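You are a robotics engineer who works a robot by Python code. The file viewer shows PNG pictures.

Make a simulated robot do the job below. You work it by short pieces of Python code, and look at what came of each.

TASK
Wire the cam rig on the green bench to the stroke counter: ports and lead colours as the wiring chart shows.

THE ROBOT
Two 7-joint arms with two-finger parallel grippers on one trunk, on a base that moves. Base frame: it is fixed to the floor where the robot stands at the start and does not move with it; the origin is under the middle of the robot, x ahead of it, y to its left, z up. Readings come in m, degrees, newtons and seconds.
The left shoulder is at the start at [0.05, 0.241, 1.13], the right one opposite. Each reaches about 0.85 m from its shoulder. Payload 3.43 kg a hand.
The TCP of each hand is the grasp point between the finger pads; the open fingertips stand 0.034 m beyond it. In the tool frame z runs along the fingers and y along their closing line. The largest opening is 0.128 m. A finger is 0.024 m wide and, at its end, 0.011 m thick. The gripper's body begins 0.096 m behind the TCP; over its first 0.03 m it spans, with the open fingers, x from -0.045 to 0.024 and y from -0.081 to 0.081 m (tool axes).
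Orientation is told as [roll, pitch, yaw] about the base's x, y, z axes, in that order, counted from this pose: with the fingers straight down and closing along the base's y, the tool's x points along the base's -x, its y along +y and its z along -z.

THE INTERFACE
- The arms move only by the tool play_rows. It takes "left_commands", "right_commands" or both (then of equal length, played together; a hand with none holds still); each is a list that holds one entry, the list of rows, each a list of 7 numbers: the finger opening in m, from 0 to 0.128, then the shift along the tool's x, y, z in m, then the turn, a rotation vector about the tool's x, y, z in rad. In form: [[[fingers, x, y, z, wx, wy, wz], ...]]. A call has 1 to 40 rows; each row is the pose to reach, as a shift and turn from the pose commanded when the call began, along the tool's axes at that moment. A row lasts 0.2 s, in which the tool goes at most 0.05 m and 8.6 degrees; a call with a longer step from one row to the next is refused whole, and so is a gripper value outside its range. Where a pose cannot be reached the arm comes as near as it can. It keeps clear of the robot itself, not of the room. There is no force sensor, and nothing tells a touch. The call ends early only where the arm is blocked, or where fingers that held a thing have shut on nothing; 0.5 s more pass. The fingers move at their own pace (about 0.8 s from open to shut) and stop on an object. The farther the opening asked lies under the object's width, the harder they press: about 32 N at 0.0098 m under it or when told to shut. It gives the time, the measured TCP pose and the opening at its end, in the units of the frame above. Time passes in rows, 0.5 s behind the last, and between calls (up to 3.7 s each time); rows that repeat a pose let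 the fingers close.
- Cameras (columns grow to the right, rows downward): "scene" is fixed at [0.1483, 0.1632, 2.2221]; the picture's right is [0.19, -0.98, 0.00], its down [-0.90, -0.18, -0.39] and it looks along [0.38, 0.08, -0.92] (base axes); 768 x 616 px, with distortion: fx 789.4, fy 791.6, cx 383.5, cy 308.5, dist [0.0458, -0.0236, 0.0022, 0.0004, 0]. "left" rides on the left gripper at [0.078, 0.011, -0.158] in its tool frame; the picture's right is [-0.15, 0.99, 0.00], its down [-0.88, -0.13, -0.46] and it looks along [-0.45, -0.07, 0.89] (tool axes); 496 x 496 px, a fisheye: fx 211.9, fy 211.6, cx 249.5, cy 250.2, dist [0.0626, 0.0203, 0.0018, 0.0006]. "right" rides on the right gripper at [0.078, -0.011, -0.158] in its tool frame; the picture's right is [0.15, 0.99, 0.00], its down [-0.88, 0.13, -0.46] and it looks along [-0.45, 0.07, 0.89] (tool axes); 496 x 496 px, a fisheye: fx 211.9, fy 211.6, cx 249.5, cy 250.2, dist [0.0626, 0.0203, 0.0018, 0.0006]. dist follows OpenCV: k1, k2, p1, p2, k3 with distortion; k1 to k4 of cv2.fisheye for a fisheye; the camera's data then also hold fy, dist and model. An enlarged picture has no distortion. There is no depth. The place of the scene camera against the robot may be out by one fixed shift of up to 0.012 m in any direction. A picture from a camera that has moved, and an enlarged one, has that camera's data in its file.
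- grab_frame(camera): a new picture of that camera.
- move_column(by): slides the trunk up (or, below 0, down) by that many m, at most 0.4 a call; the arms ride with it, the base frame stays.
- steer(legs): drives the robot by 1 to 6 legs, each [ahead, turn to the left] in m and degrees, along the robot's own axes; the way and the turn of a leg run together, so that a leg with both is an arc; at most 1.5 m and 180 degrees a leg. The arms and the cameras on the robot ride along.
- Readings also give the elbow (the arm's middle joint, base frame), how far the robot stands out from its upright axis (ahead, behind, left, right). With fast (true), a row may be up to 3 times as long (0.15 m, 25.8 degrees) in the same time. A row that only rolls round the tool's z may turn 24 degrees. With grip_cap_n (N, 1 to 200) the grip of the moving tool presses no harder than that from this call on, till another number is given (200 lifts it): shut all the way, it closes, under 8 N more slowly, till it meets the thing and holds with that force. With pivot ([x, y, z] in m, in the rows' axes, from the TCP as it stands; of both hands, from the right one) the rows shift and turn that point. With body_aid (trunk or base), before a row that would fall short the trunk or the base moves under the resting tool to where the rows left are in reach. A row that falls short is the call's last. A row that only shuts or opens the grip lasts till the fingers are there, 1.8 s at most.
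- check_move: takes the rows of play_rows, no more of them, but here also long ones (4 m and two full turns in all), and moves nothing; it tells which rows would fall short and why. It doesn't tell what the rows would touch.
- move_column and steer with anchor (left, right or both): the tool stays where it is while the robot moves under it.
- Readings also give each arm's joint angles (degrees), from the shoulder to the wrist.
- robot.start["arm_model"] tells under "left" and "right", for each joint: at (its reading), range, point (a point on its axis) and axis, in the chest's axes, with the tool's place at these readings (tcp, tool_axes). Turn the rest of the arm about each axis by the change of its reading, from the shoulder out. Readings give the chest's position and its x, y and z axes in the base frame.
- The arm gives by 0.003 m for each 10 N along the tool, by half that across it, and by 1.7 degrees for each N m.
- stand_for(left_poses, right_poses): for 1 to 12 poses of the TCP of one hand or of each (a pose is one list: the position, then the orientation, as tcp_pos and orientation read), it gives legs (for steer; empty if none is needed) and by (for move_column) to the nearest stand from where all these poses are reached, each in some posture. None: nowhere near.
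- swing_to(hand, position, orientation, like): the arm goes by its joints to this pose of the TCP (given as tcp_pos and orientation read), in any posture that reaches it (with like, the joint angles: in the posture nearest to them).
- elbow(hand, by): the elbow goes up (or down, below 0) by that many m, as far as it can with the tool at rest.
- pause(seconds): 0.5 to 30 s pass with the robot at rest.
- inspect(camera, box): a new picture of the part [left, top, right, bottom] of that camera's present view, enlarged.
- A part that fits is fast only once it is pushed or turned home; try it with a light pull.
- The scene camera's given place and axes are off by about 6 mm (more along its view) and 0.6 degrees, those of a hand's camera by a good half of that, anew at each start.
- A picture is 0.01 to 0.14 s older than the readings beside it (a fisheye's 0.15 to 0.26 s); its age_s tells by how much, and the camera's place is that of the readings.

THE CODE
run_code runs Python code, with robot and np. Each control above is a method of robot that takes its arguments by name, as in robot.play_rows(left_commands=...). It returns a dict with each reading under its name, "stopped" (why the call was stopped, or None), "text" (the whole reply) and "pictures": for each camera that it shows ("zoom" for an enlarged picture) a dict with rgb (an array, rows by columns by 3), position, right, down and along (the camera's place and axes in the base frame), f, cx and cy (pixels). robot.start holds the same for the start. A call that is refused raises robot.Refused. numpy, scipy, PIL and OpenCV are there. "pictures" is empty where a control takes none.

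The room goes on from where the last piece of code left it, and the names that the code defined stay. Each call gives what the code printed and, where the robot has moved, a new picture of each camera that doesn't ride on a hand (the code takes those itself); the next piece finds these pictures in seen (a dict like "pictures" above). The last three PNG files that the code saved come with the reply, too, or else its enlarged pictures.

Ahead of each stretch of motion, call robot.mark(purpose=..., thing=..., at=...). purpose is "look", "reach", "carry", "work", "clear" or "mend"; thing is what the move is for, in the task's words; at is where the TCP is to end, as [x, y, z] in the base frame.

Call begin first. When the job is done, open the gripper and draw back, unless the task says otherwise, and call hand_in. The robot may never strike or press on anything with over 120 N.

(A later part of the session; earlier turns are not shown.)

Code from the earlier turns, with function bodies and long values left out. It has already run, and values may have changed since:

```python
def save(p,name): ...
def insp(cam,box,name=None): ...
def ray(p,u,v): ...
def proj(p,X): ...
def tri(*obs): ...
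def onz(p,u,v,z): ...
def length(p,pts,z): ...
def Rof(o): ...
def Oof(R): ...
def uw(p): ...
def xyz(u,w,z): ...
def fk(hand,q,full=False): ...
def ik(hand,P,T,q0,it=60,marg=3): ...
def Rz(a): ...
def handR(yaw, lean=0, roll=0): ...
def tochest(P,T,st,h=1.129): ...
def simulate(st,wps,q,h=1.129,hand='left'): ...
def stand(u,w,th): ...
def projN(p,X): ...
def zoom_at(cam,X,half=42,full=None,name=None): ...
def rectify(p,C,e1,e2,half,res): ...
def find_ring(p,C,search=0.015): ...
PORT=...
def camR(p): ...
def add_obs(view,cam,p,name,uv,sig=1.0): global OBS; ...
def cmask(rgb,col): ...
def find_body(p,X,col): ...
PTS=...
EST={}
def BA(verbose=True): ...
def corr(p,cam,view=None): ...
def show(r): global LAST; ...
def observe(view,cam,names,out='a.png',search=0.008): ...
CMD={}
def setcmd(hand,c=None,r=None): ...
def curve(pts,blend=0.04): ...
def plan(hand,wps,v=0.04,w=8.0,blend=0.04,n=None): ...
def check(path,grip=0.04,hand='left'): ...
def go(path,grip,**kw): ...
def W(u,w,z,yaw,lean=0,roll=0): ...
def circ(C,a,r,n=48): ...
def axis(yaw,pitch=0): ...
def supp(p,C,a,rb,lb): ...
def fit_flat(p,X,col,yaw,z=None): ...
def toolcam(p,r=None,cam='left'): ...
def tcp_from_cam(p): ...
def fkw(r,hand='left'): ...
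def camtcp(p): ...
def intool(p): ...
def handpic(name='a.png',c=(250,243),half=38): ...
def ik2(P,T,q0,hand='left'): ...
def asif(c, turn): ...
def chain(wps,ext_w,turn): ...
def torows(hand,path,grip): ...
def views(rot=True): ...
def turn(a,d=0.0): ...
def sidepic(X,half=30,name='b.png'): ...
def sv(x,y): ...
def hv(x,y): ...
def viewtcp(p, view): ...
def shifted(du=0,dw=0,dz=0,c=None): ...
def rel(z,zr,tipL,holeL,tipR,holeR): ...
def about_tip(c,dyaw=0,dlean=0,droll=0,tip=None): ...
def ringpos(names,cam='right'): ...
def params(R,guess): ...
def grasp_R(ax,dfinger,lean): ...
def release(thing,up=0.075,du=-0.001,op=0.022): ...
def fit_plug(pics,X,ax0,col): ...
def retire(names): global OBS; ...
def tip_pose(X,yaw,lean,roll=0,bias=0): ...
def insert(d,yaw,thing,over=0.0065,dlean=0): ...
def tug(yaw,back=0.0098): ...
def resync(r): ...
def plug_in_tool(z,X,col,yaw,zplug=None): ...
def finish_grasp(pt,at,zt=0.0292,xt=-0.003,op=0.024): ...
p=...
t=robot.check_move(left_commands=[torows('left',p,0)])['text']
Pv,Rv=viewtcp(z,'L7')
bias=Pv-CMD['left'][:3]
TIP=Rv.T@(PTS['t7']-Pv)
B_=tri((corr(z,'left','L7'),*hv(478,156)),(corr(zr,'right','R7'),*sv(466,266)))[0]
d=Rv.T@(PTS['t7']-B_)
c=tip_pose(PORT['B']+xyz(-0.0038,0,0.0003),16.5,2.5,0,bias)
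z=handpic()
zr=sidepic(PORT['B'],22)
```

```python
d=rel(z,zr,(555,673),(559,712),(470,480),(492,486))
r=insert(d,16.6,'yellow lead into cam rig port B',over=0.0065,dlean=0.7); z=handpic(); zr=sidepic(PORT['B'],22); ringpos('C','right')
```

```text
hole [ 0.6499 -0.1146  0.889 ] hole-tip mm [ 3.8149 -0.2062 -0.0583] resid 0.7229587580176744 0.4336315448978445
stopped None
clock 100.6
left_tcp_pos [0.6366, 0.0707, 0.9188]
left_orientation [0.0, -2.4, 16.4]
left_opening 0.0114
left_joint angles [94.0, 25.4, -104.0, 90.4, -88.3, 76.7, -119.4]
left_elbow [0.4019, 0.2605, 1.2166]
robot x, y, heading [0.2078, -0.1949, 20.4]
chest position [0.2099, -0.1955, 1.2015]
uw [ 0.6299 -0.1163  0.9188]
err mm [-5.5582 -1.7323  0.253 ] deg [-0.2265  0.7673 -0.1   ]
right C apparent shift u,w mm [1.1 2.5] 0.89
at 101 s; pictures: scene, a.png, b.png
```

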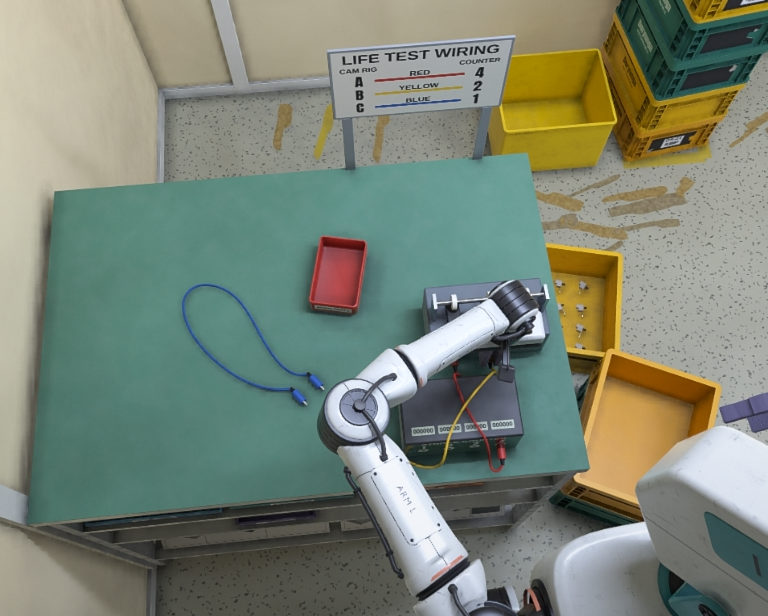

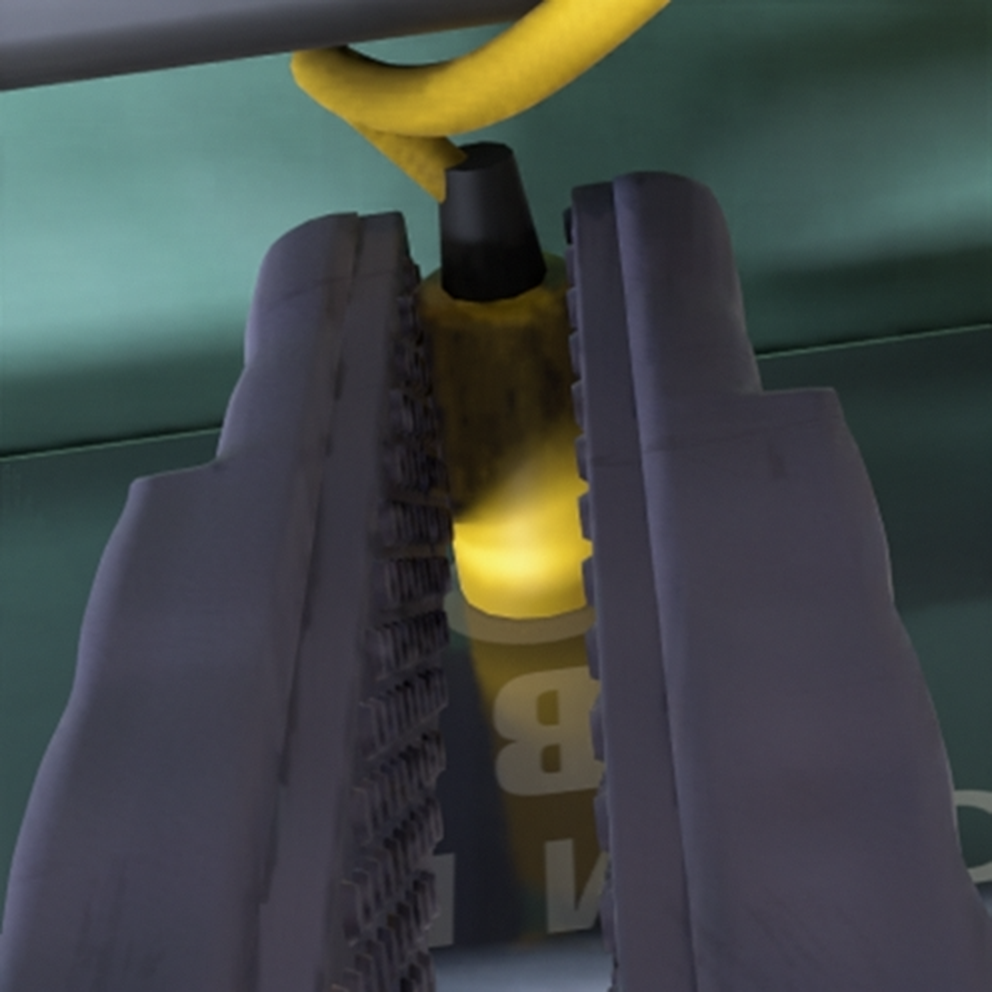

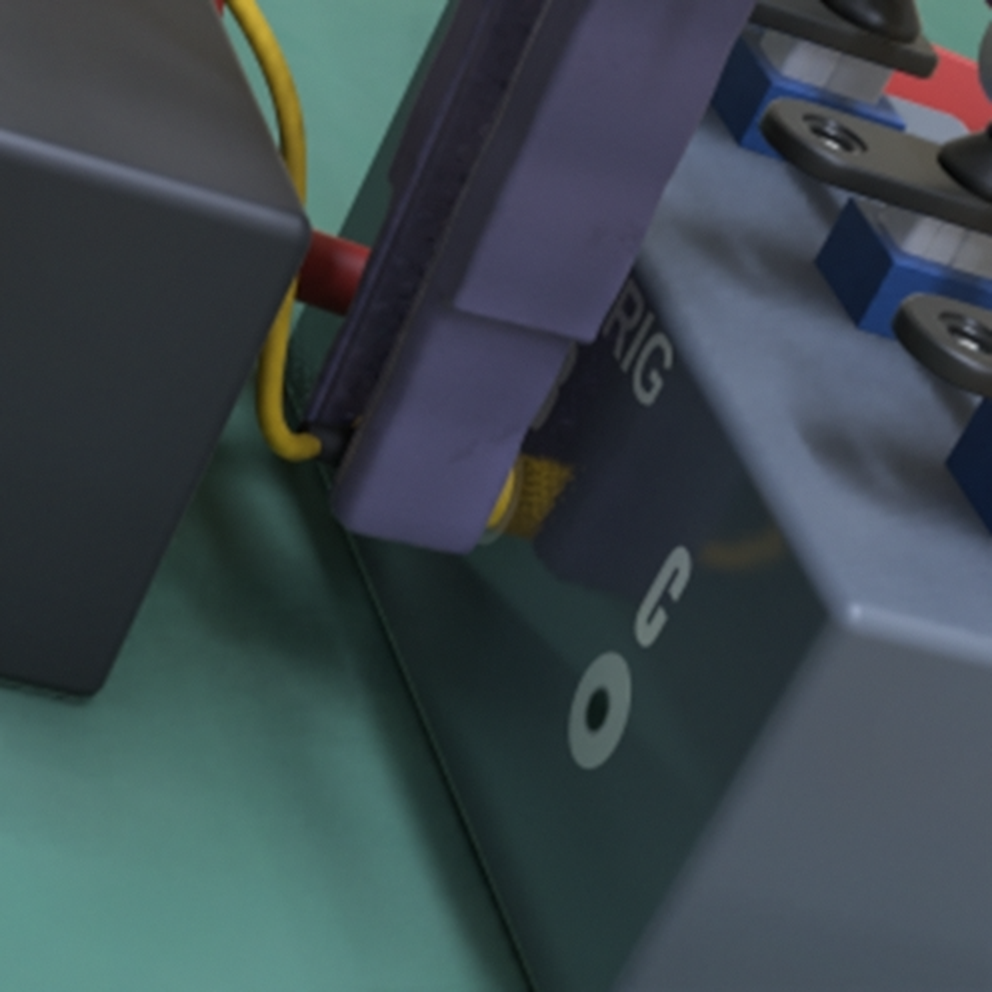

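```python
def tug(yaw,push=0.003,back=0.0088):
    a=axis(yaw); c=CMD['left']
    return go([np.r_[c[:3]+a*s,c[3:]] for s in (push*0.7,push,-0.001,-0.0055,-back)],0)
r=tug(16.6); z=handpic(); zr=sidepic(PORT['B'],22); Lf,Rf=views()
```

```text
stopped None
clock 101.8
left_tcp_pos [0.6361, 0.0707, 0.9184]
left_orientation [-0.2, -3.2, 16.5]
left_opening 0.0114
left_joint angles [94.1, 26.2, -104.0, 92.2, -89.5, 75.9, -118.2]
left_elbow [0.3991, 0.2615, 1.2165]
robot x, y, heading [0.2081, -0.1948, 20.3]
chest position [0.2103, -0.1957, 1.2008]
uw [ 0.6294 -0.1162  0.9184]
err mm [ 2.3751  0.7817 -0.147 ] deg [-0.1915 -0.0567 -0.0112]
at 102 s; pictures: scene, a.png, b.png, c.png
```

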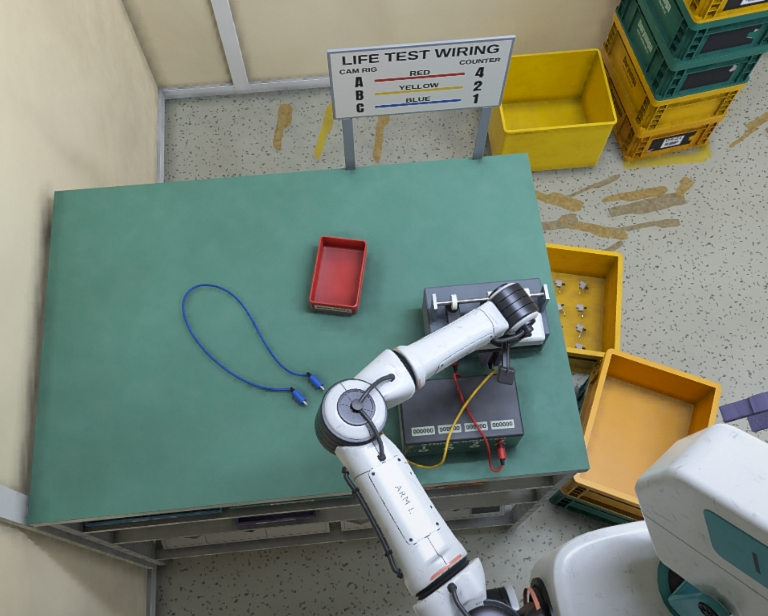

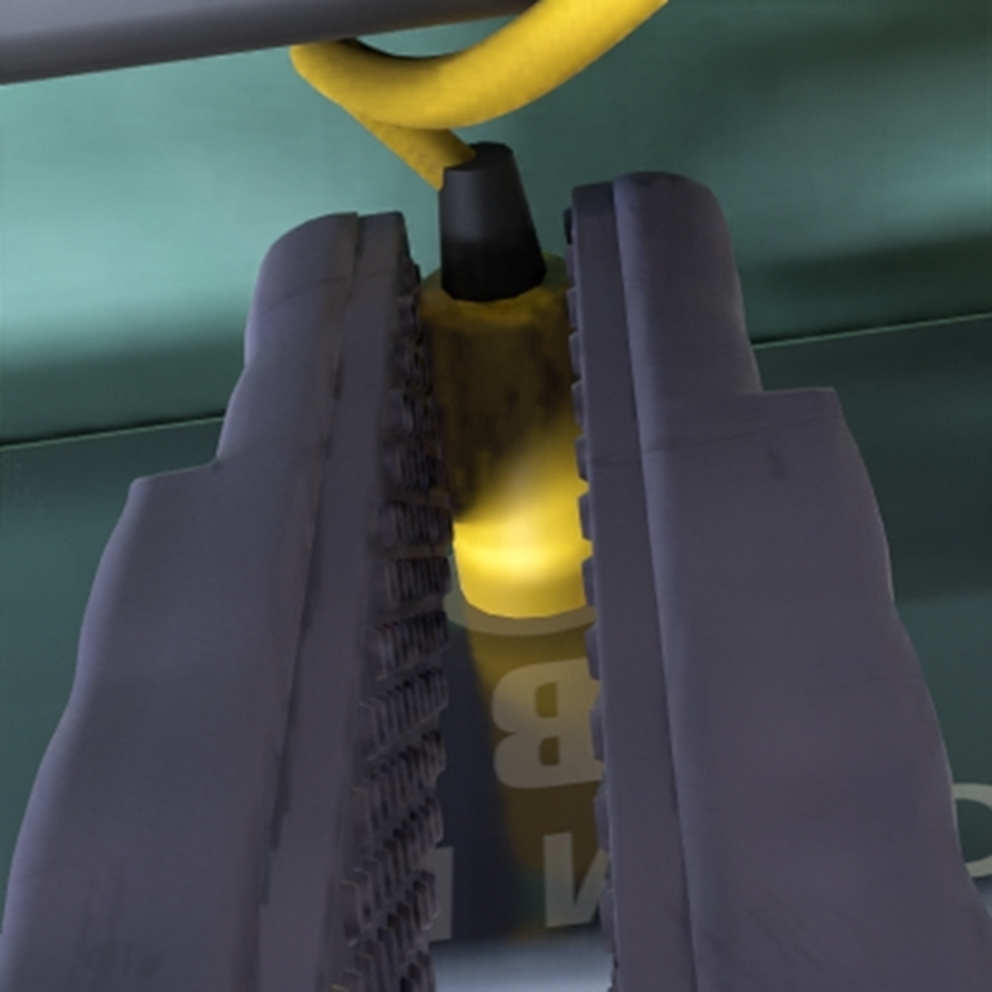

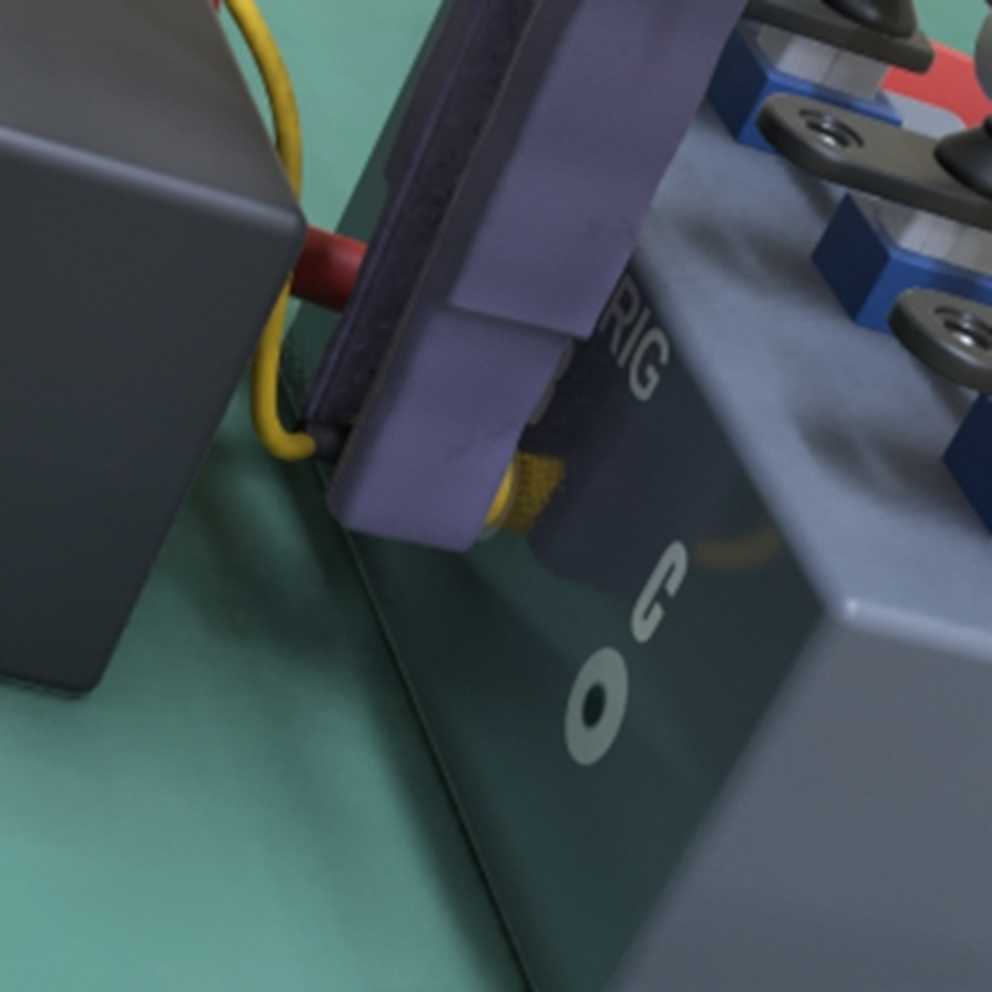

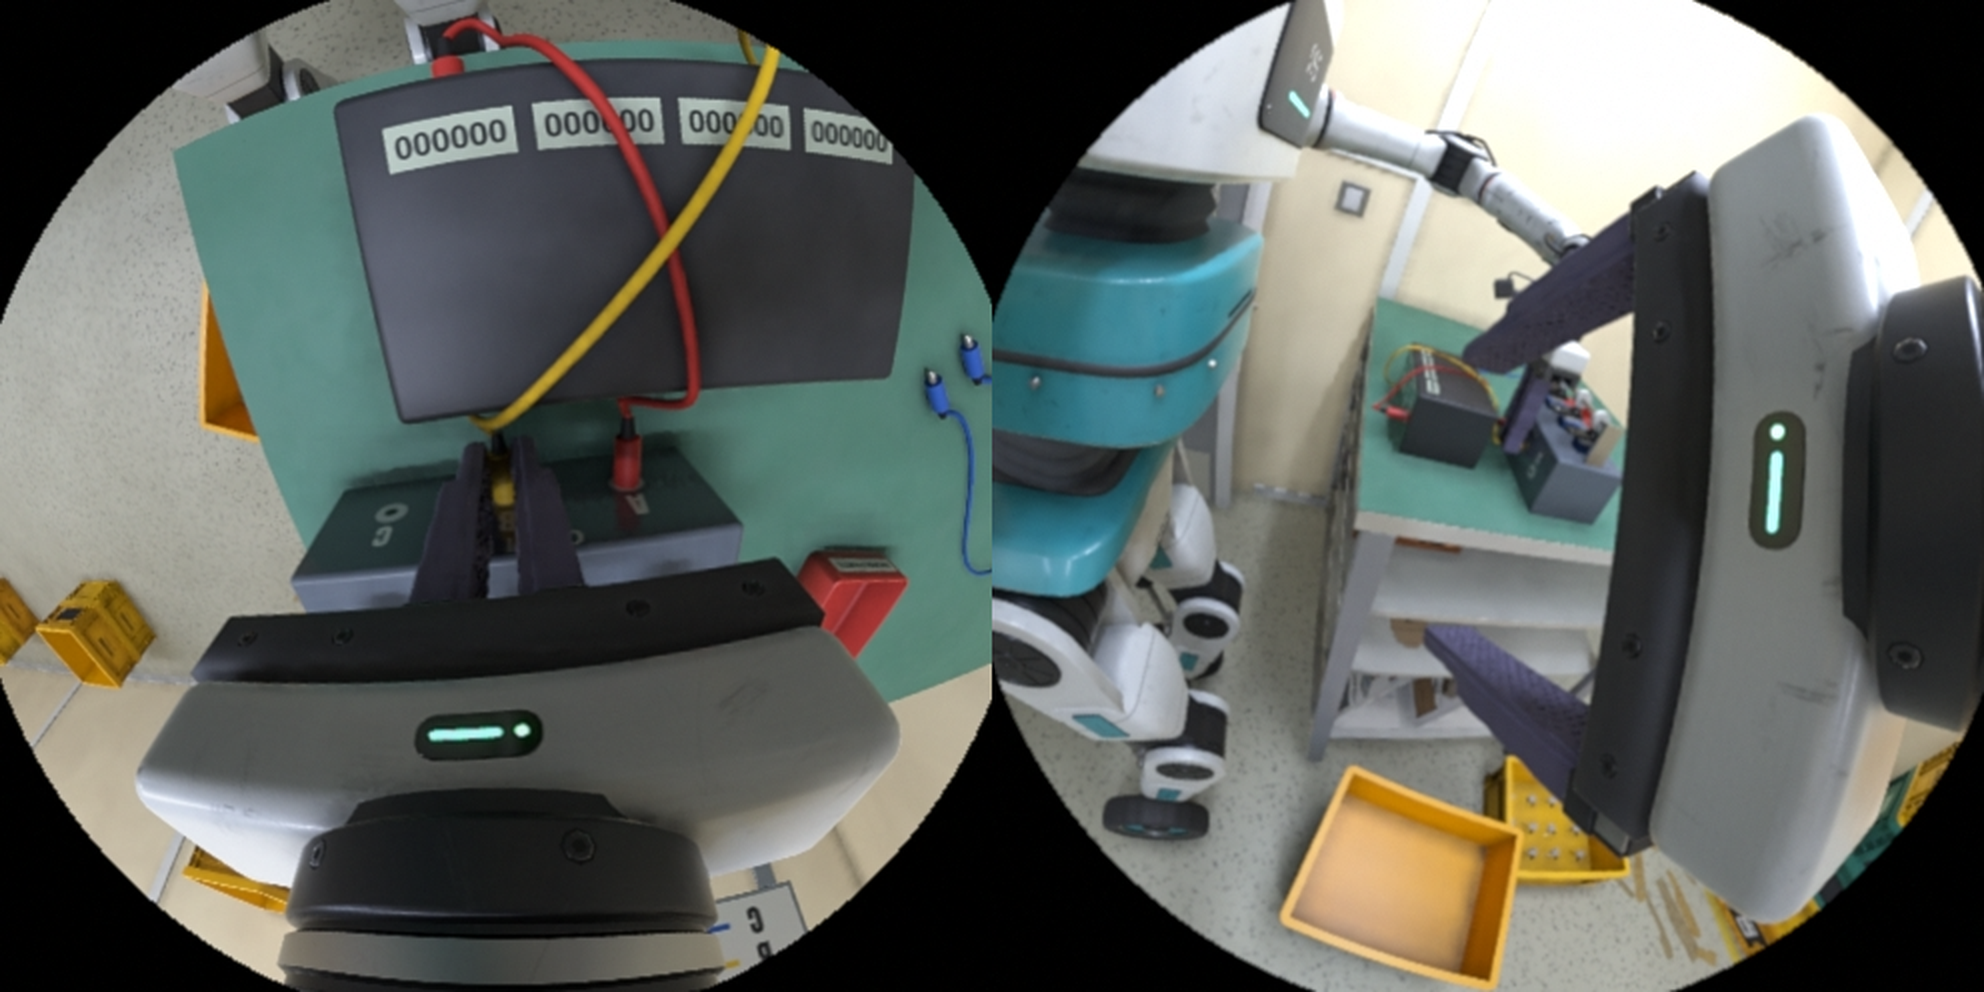

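```python
r=release('yellow lead',up=0.08,du=0.001)
robot.mark(purpose='reach',thing='yellow lead, free plug',at=[float(x) for x in xyz(0.585,0.12,0.886)])
p=plan('left',[shifted(-0.003,0.005,0.04),W(0.595,0.085,1.035,52,3),W(0.585,0.12,1.0,58,3)],blend=0.04)
r=go(p,np.interp(np.arange(len(p)),[1,5],[0.022,0.032])); Lf,Rf=views()
```

```text
stopped None
clock 103.7
left_tcp_pos [0.635, 0.0715, 0.9978]
left_orientation [-0.2, -3.2, 16.5]
left_opening 0.0223
left_joint angles [102.1, 27.0, -100.3, 92.9, -82.2, 83.0, -119.3]
left_elbow [0.3929, 0.2623, 1.2592]
robot x, y, heading [0.2079, -0.1949, 20.4]
chest position [0.2099, -0.1959, 1.2004]
uw [ 0.6286 -0.1151  0.9978]
err mm [ 0.3177  1.2927 -0.747 ] deg [-0.1915 -0.0567 -0.0112]
stopped None
clock 105.8
left_tcp_pos [0.5253, 0.2848, 0.9994]
left_orientation [0.1, -3.2, 58.1]
left_opening 0.0324
left_joint angles [106.9, 61.9, -105.6, 102.3, -85.4, 87.1, -103.1]
left_elbow [0.2285, 0.3498, 1.2446]
robot x, y, heading [0.2079, -0.1949, 20.4]
chest position [0.2107, -0.195, 1.2015]
uw [0.5852 0.1208 0.9994]
err mm [-0.0481  0.8381 -0.6   ] deg [ 0.2225 -0.0211  0.1054]
at 106 s; pictures: scene, c.png
```

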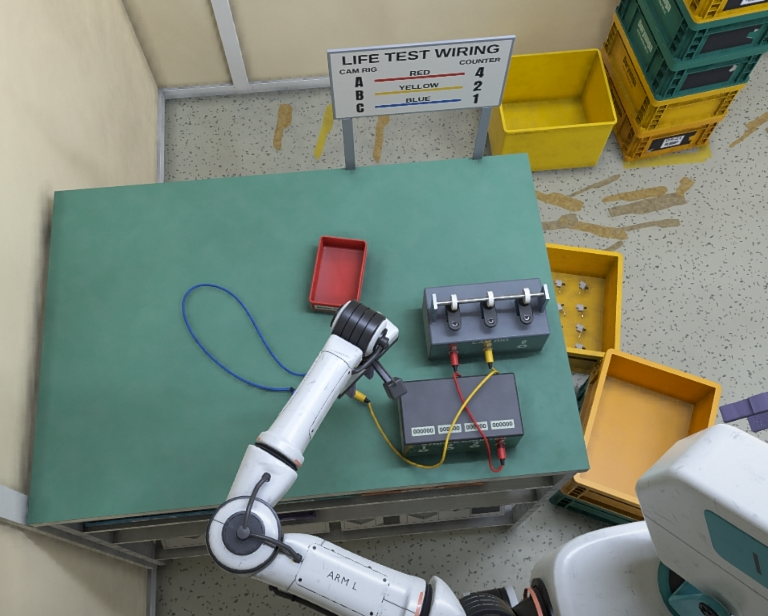

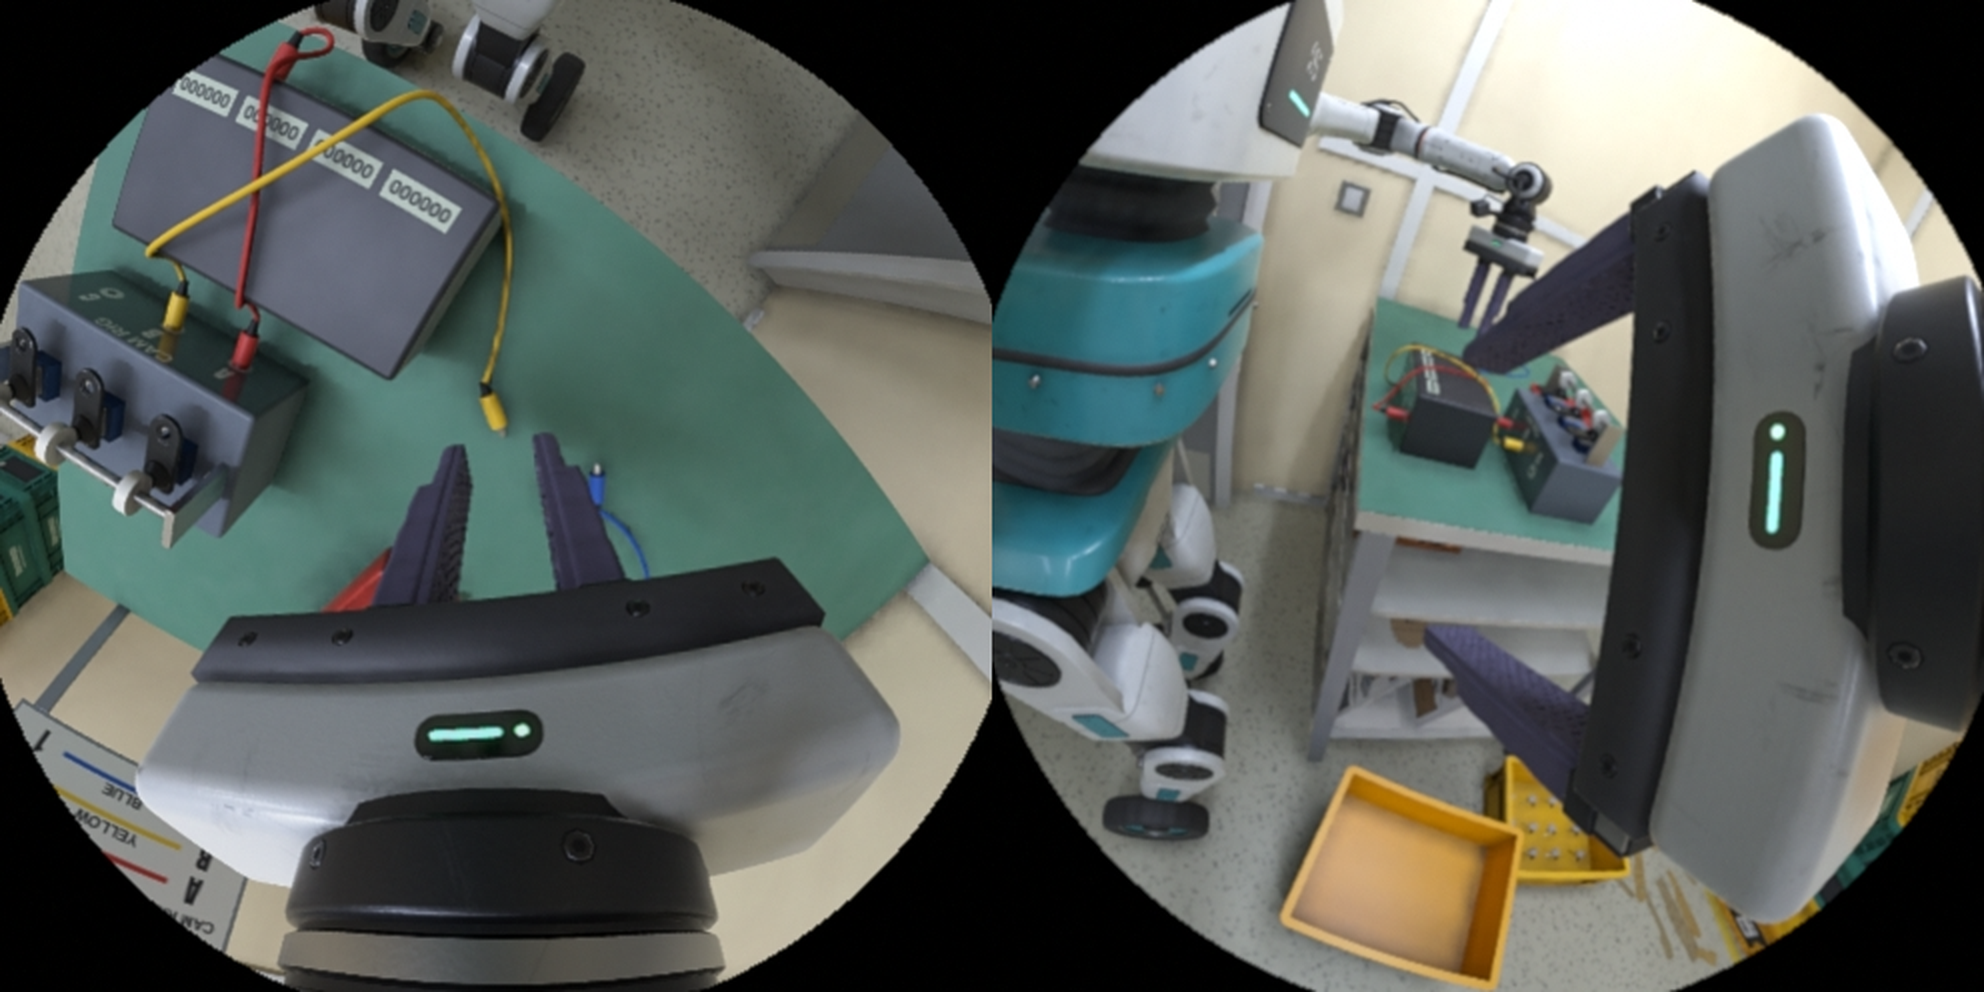

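```python
X=onz(corr(Lf,'left'),494/2,412/2,EST['zp'])
zl=zoom_at('left',X,38,corr(Lf,'left')); x,sd=fit_flat(corr(zl,'left'),X,'yellow',73); print(x,sd,uw(np.r_[x[:2],0]))
zs_=zoom_at('scene',X,35,name='c.png'); xs,sd2=fit_flat(corr(zs_,'scene'),X,'yellow',73); print(xs,sd2)
def pre_grasp(C,yaw,op=0.03,lean=3,via=()):
    G=np.r_[C[:2],EST['zp']]-handR(yaw,lean)@np.array([-0.003,0,0.0292])
    p=plan('left',list(via)+[np.r_[G+[0,0,0.05],yaw,lean,0],np.r_[G+[0,0,0.012],yaw,lean,0]],v=0.033,blend=0.05)
    t=robot.check_move(left_commands=[torows('left',np.vstack([p,np.r_[G,yaw,lean,0]]),op)])['text']; print(len(p),t)
    assert 'every row' in t
    return go(p,op)
if np.linalg.norm(x[:2]-xs[:2])<0.004 and abs(x[2]-xs[2])<6:
    r=pre_grasp(x,x[2]); z=handpic(); pt,at=plug_in_tool(z,X,'yellow',x[2])
```

```text
[ 0.5344  0.2888 69.536   0.0063  0.0255] 0.46220197116598455 [0.595 0.122 0.   ]
[ 0.5353  0.2876 67.4742 -0.0062  0.0217] 3.471255586371283
5 every row is in reach
stopped None
clock 107.2
left_tcp_pos [0.5337, 0.2848, 0.8965]
left_orientation [0.0, -3.0, 69.4]
left_opening 0.0292
left_joint angles [94.8, 59.0, -109.0, 99.0, -93.0, 74.8, -90.6]
left_elbow [0.2469, 0.3466, 1.209]
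robot x, y, heading [0.2079, -0.1949, 20.4]
chest position [0.2105, -0.1949, 1.2015]
uw [0.5932 0.1184 0.8965]
err mm [ 0.9202  0.2187 -0.7845] deg [-0.    -0.    -0.136]
fit [ 0.5345  0.2887 69.7564  0.0063  0.0251] 0.6177889716584087 in tool [-0.0011 -0.0001  0.041 ] bias [ 0.0005  0.0011 -0.0001]
at 107 s; pictures: scene, c.png, a.png
```

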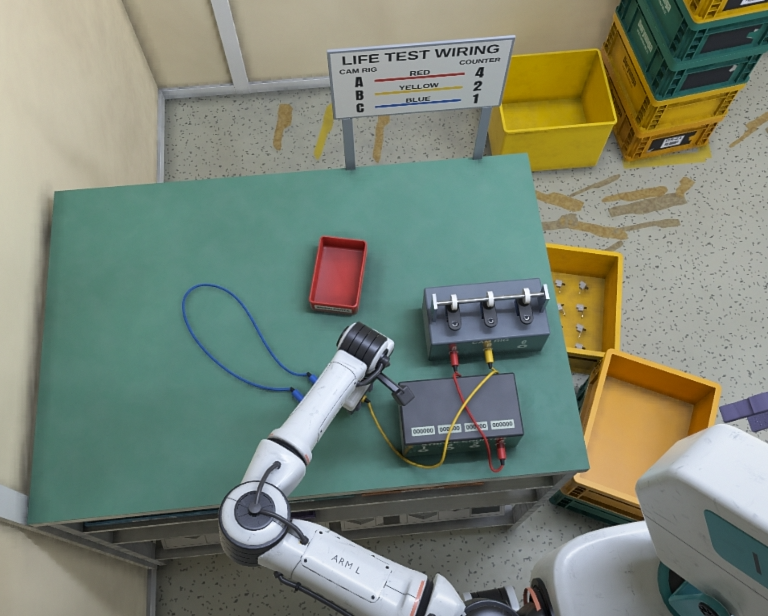

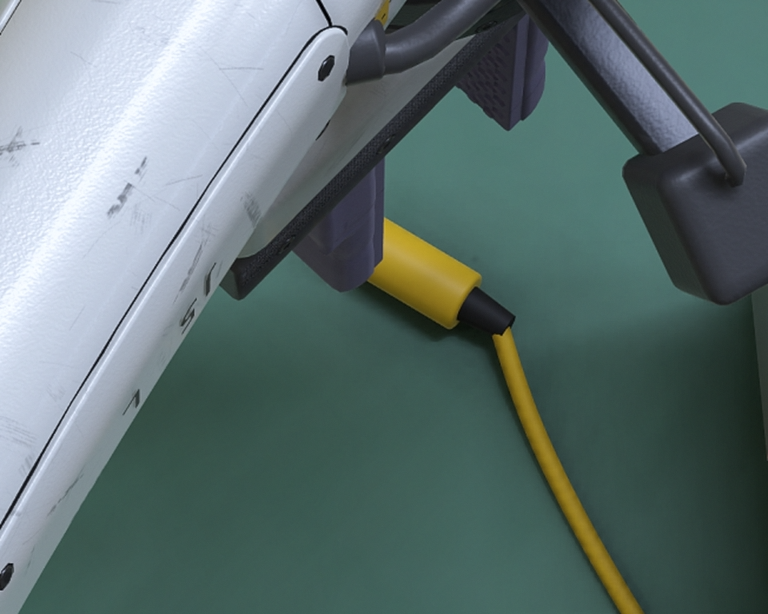

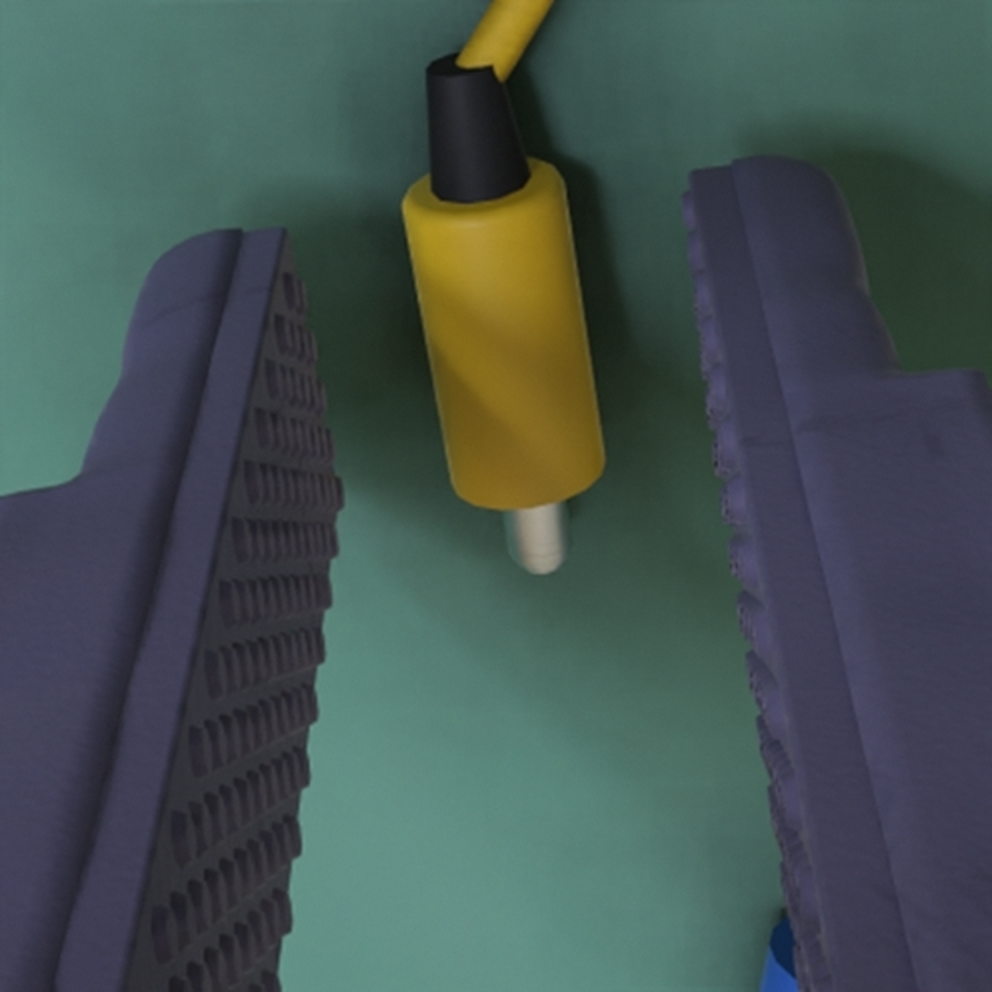

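```python
ringpos('13','scene')
r=finish_grasp(pt,at,zt=0.0286); z=handpic()
assert r['left_opening']>0.010
TIP=np.array([-0.0268,0,0.0312]); bias=xyz(0.001,0.0005,0)
end=tip_pose(PORT['2']+xyz(-0.007,0,0.0005),16.0,3,0,bias)
p=plan('left',[shifted(-0.005,0,0.05),W(0.47,0.125,0.94,42,3),W(0.432,0.05,0.93,20,3),end],v=0.024,w=6,blend=0.04)
t=robot.check_move(left_commands=[torows('left',p,0)])['text']; print(len(p),t)
if 'every row' in t:
    robot.mark(purpose='carry',thing='yellow lead to counter port 2',at=[float(x) for x in end[:3]])
    r=go(p,0); z=handpic(); zr=sidepic(PORT['2'],22); Lf,Rf=views()
```

```text
scene 1 apparent shift u,w mm [ 0. -0.] 0.81
scene 3 apparent shift u,w mm [0.  0.2] 0.81
stopped None
clock 108.5
left_tcp_pos [0.5324, 0.2826, 0.8849]
left_orientation [0.0, -2.9, 69.9]
left_opening 0.0115
left_joint angles [94.7, 58.4, -111.1, 98.8, -93.3, 72.7, -89.7]
left_elbow [0.253, 0.3504, 1.2089]
robot x, y, heading [0.2079, -0.1949, 20.4]
chest position [0.2105, -0.1949, 1.2012]
uw [0.5914 0.1167 0.8849]
err mm [-0.0761 -0.8038  0.1088] deg [-0.0939  0.0343 -0.1102]
15 every row is in reach
stopped None
clock 112.0
left_tcp_pos [0.4315, 0.106, 0.9169]
left_orientation [-0.2, -2.9, 16.2]
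left_opening 0.0115
left_joint angles [97.9, 57.4, -109.8, 137.8, -99.8, 77.1, -103.2]
left_elbow [0.2568, 0.3497, 1.2188]
robot x, y, heading [0.2079, -0.1949, 20.4]
chest position [0.2092, -0.1948, 1.2003]
uw [ 0.4437 -0.0232  0.9169]
err mm [ 0.5384  0.0693 -1.6107] deg [-0.2196  0.0407  0.1897]
at 112 s; pictures: scene, a.png, b.png, c.png
```

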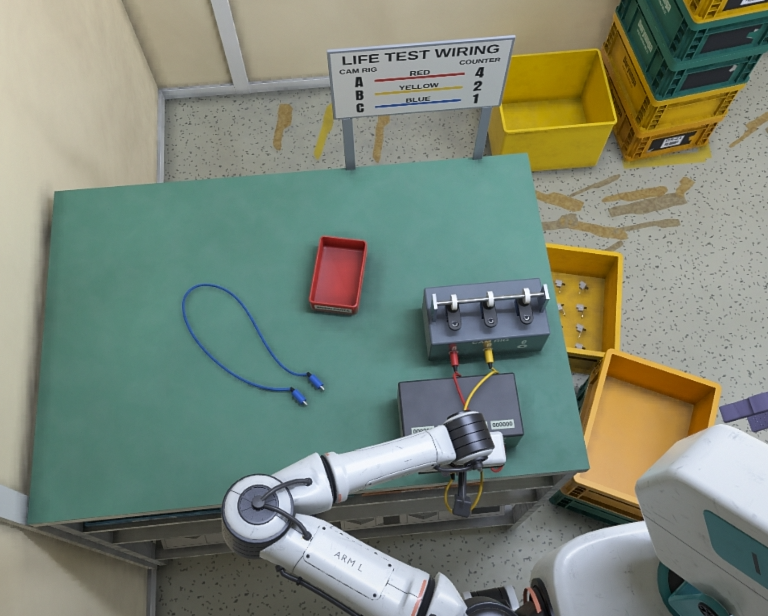

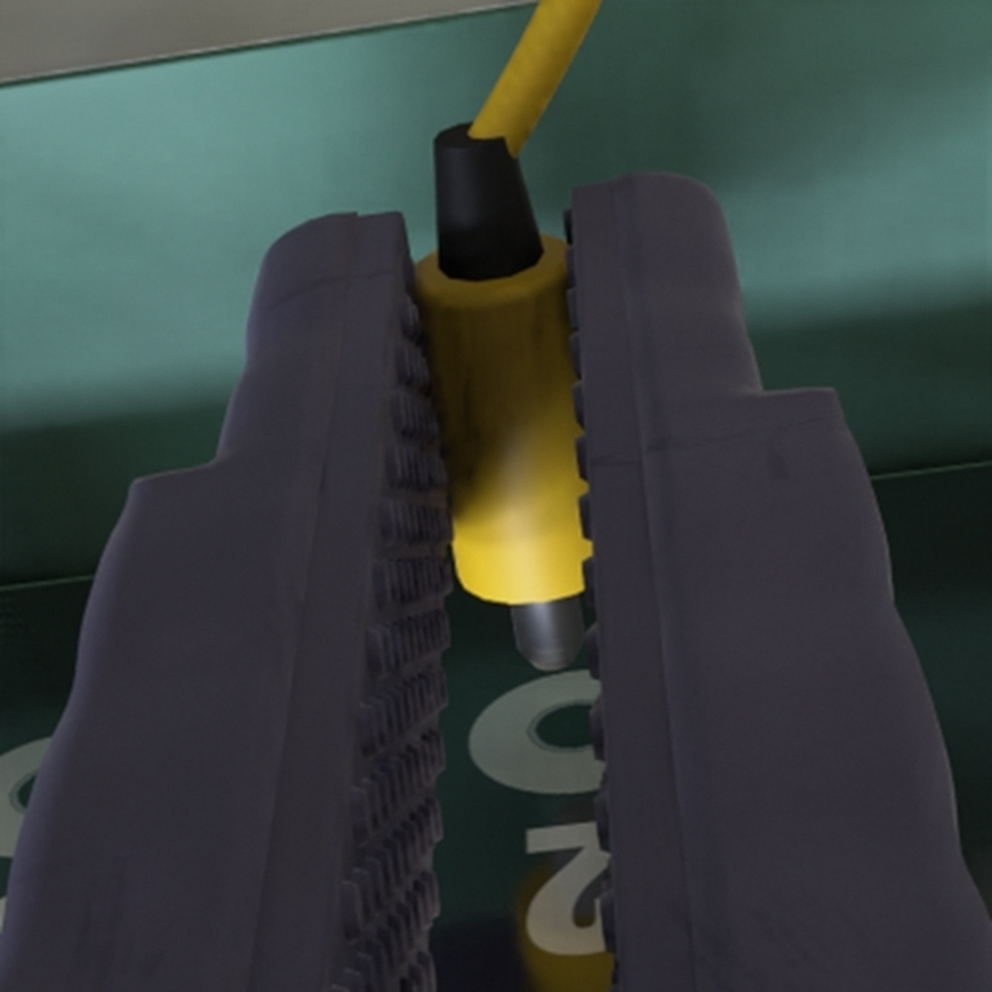

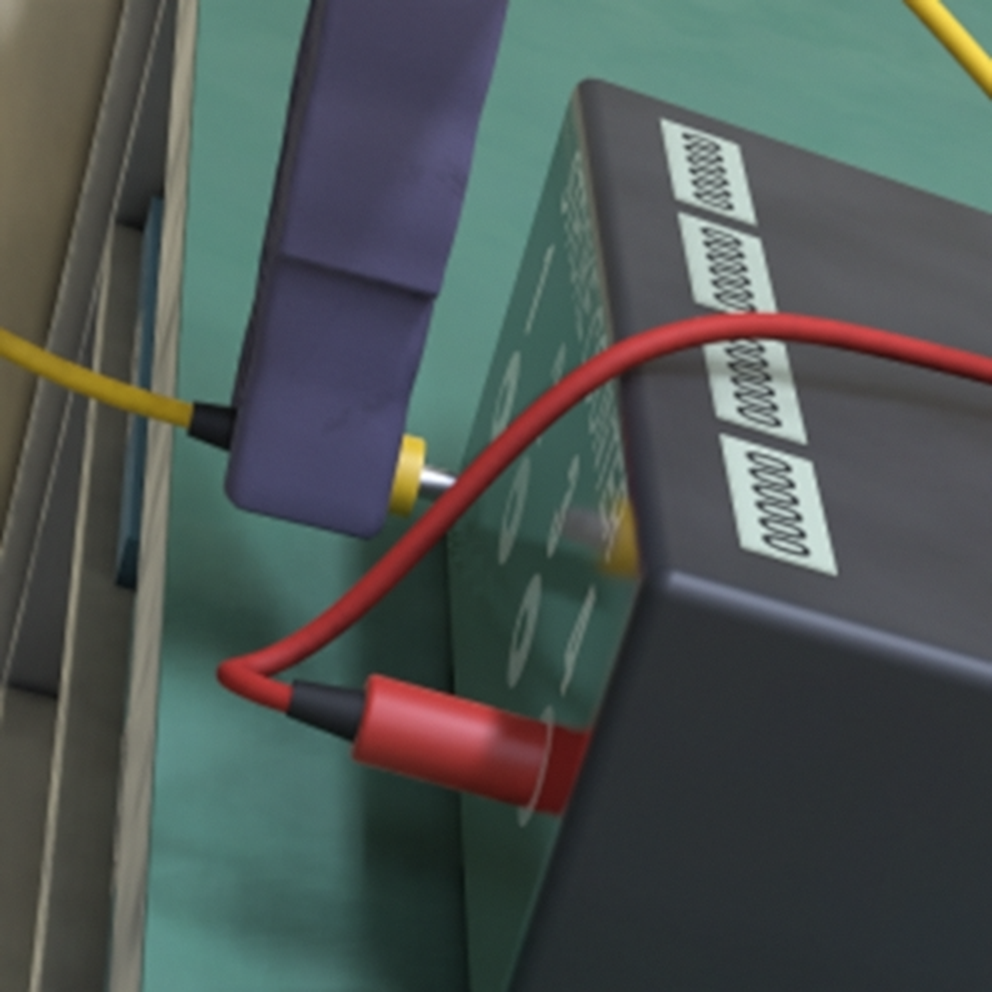

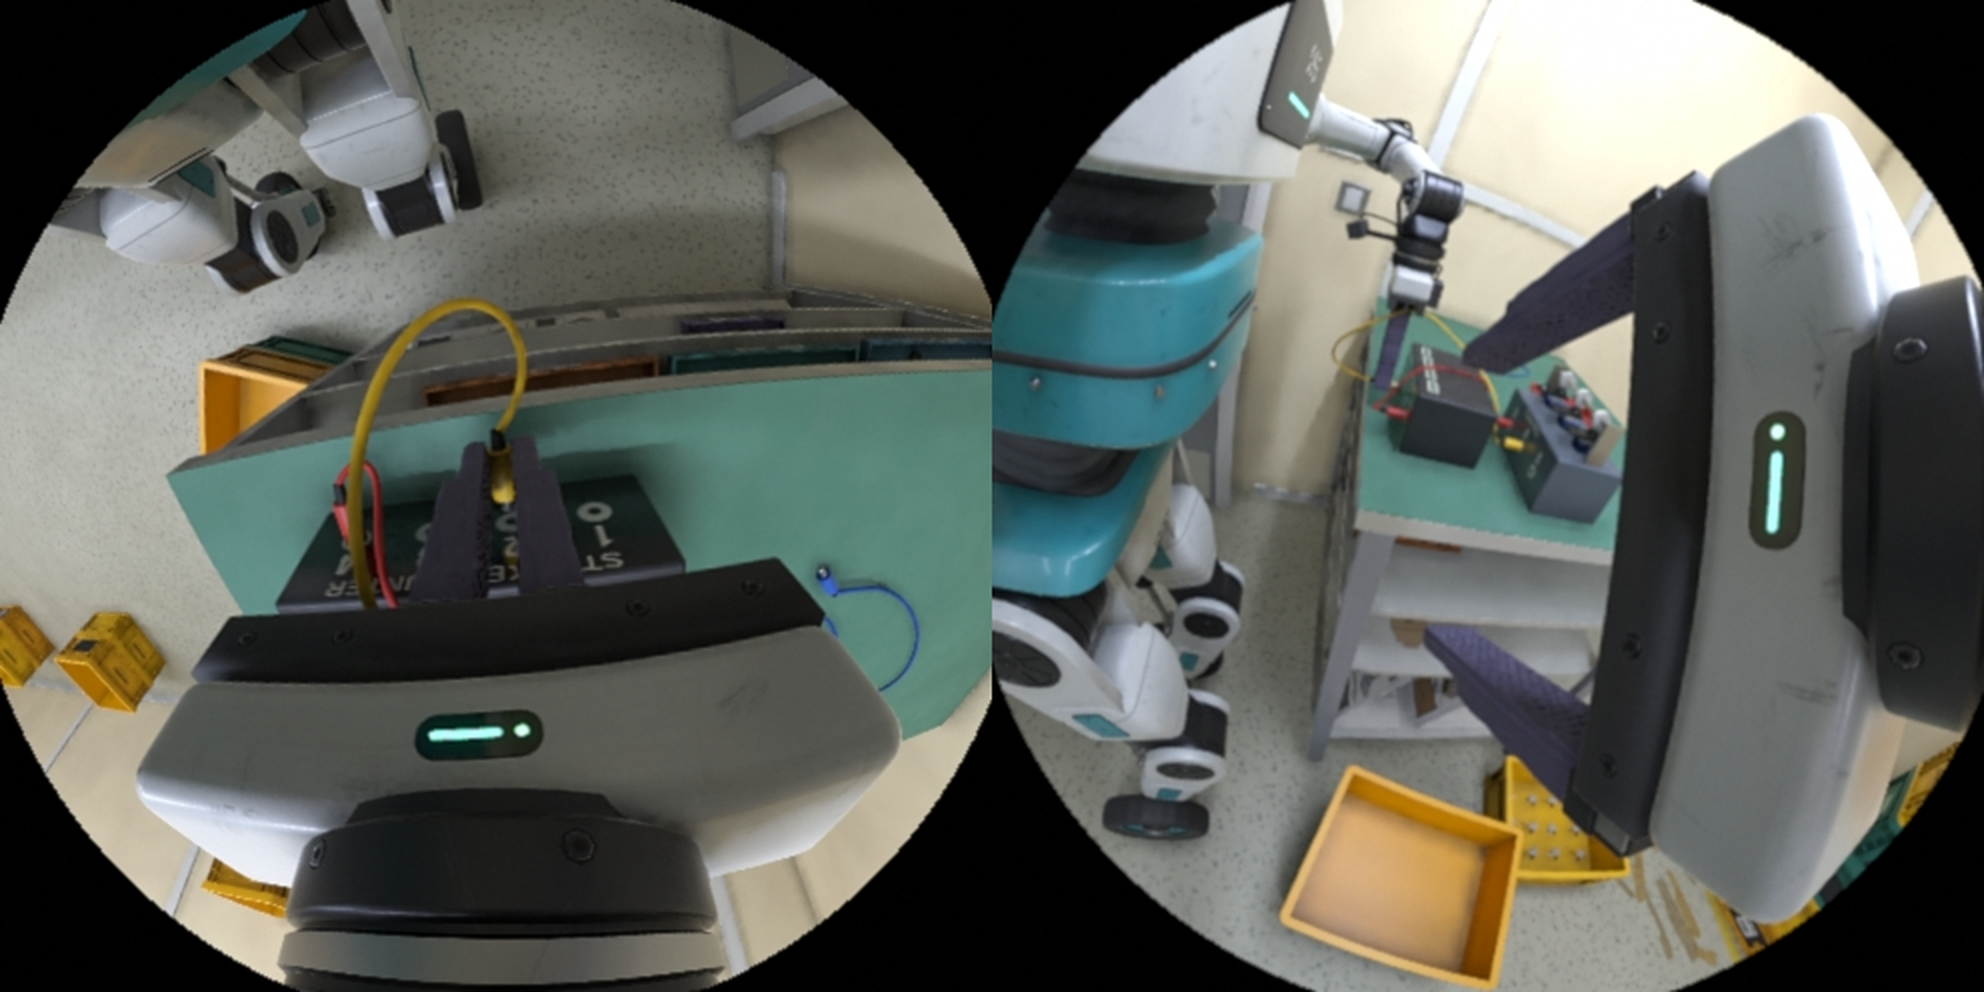

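```python
d=rel(z,zr,(551,662),(574,724),(466,489),(513,511))
r=insert(d,16.05,'yellow lead into counter port 2',over=0.007); z=handpic(); zr=sidepic(PORT['2'],22); ringpos('1','left')
```

```text
hole [ 0.48   -0.0209  0.8879] hole-tip mm [ 7.6929  0.8495 -2.2367] resid 2.4176488975078896 1.5545721287141516
stopped None
clock 114.3
left_tcp_pos [0.4471, 0.1113, 0.9165]
left_orientation [-0.1, -2.0, 15.9]
left_opening 0.0115
left_joint angles [98.4, 55.4, -110.6, 133.0, -97.7, 76.1, -106.8]
left_elbow [0.264, 0.3443, 1.2239]
robot x, y, heading [0.2078, -0.1949, 20.4]
chest position [0.209, -0.1953, 1.2022]
uw [ 0.4602 -0.0227  0.9165]
err mm [-7.318  -2.3676  0.226 ] deg [-0.3709  0.934  -0.1044]
left 1 apparent shift u,w mm [ 0.1 -0.6] 0.91
at 114 s; pictures: scene, a.png, b.png
```

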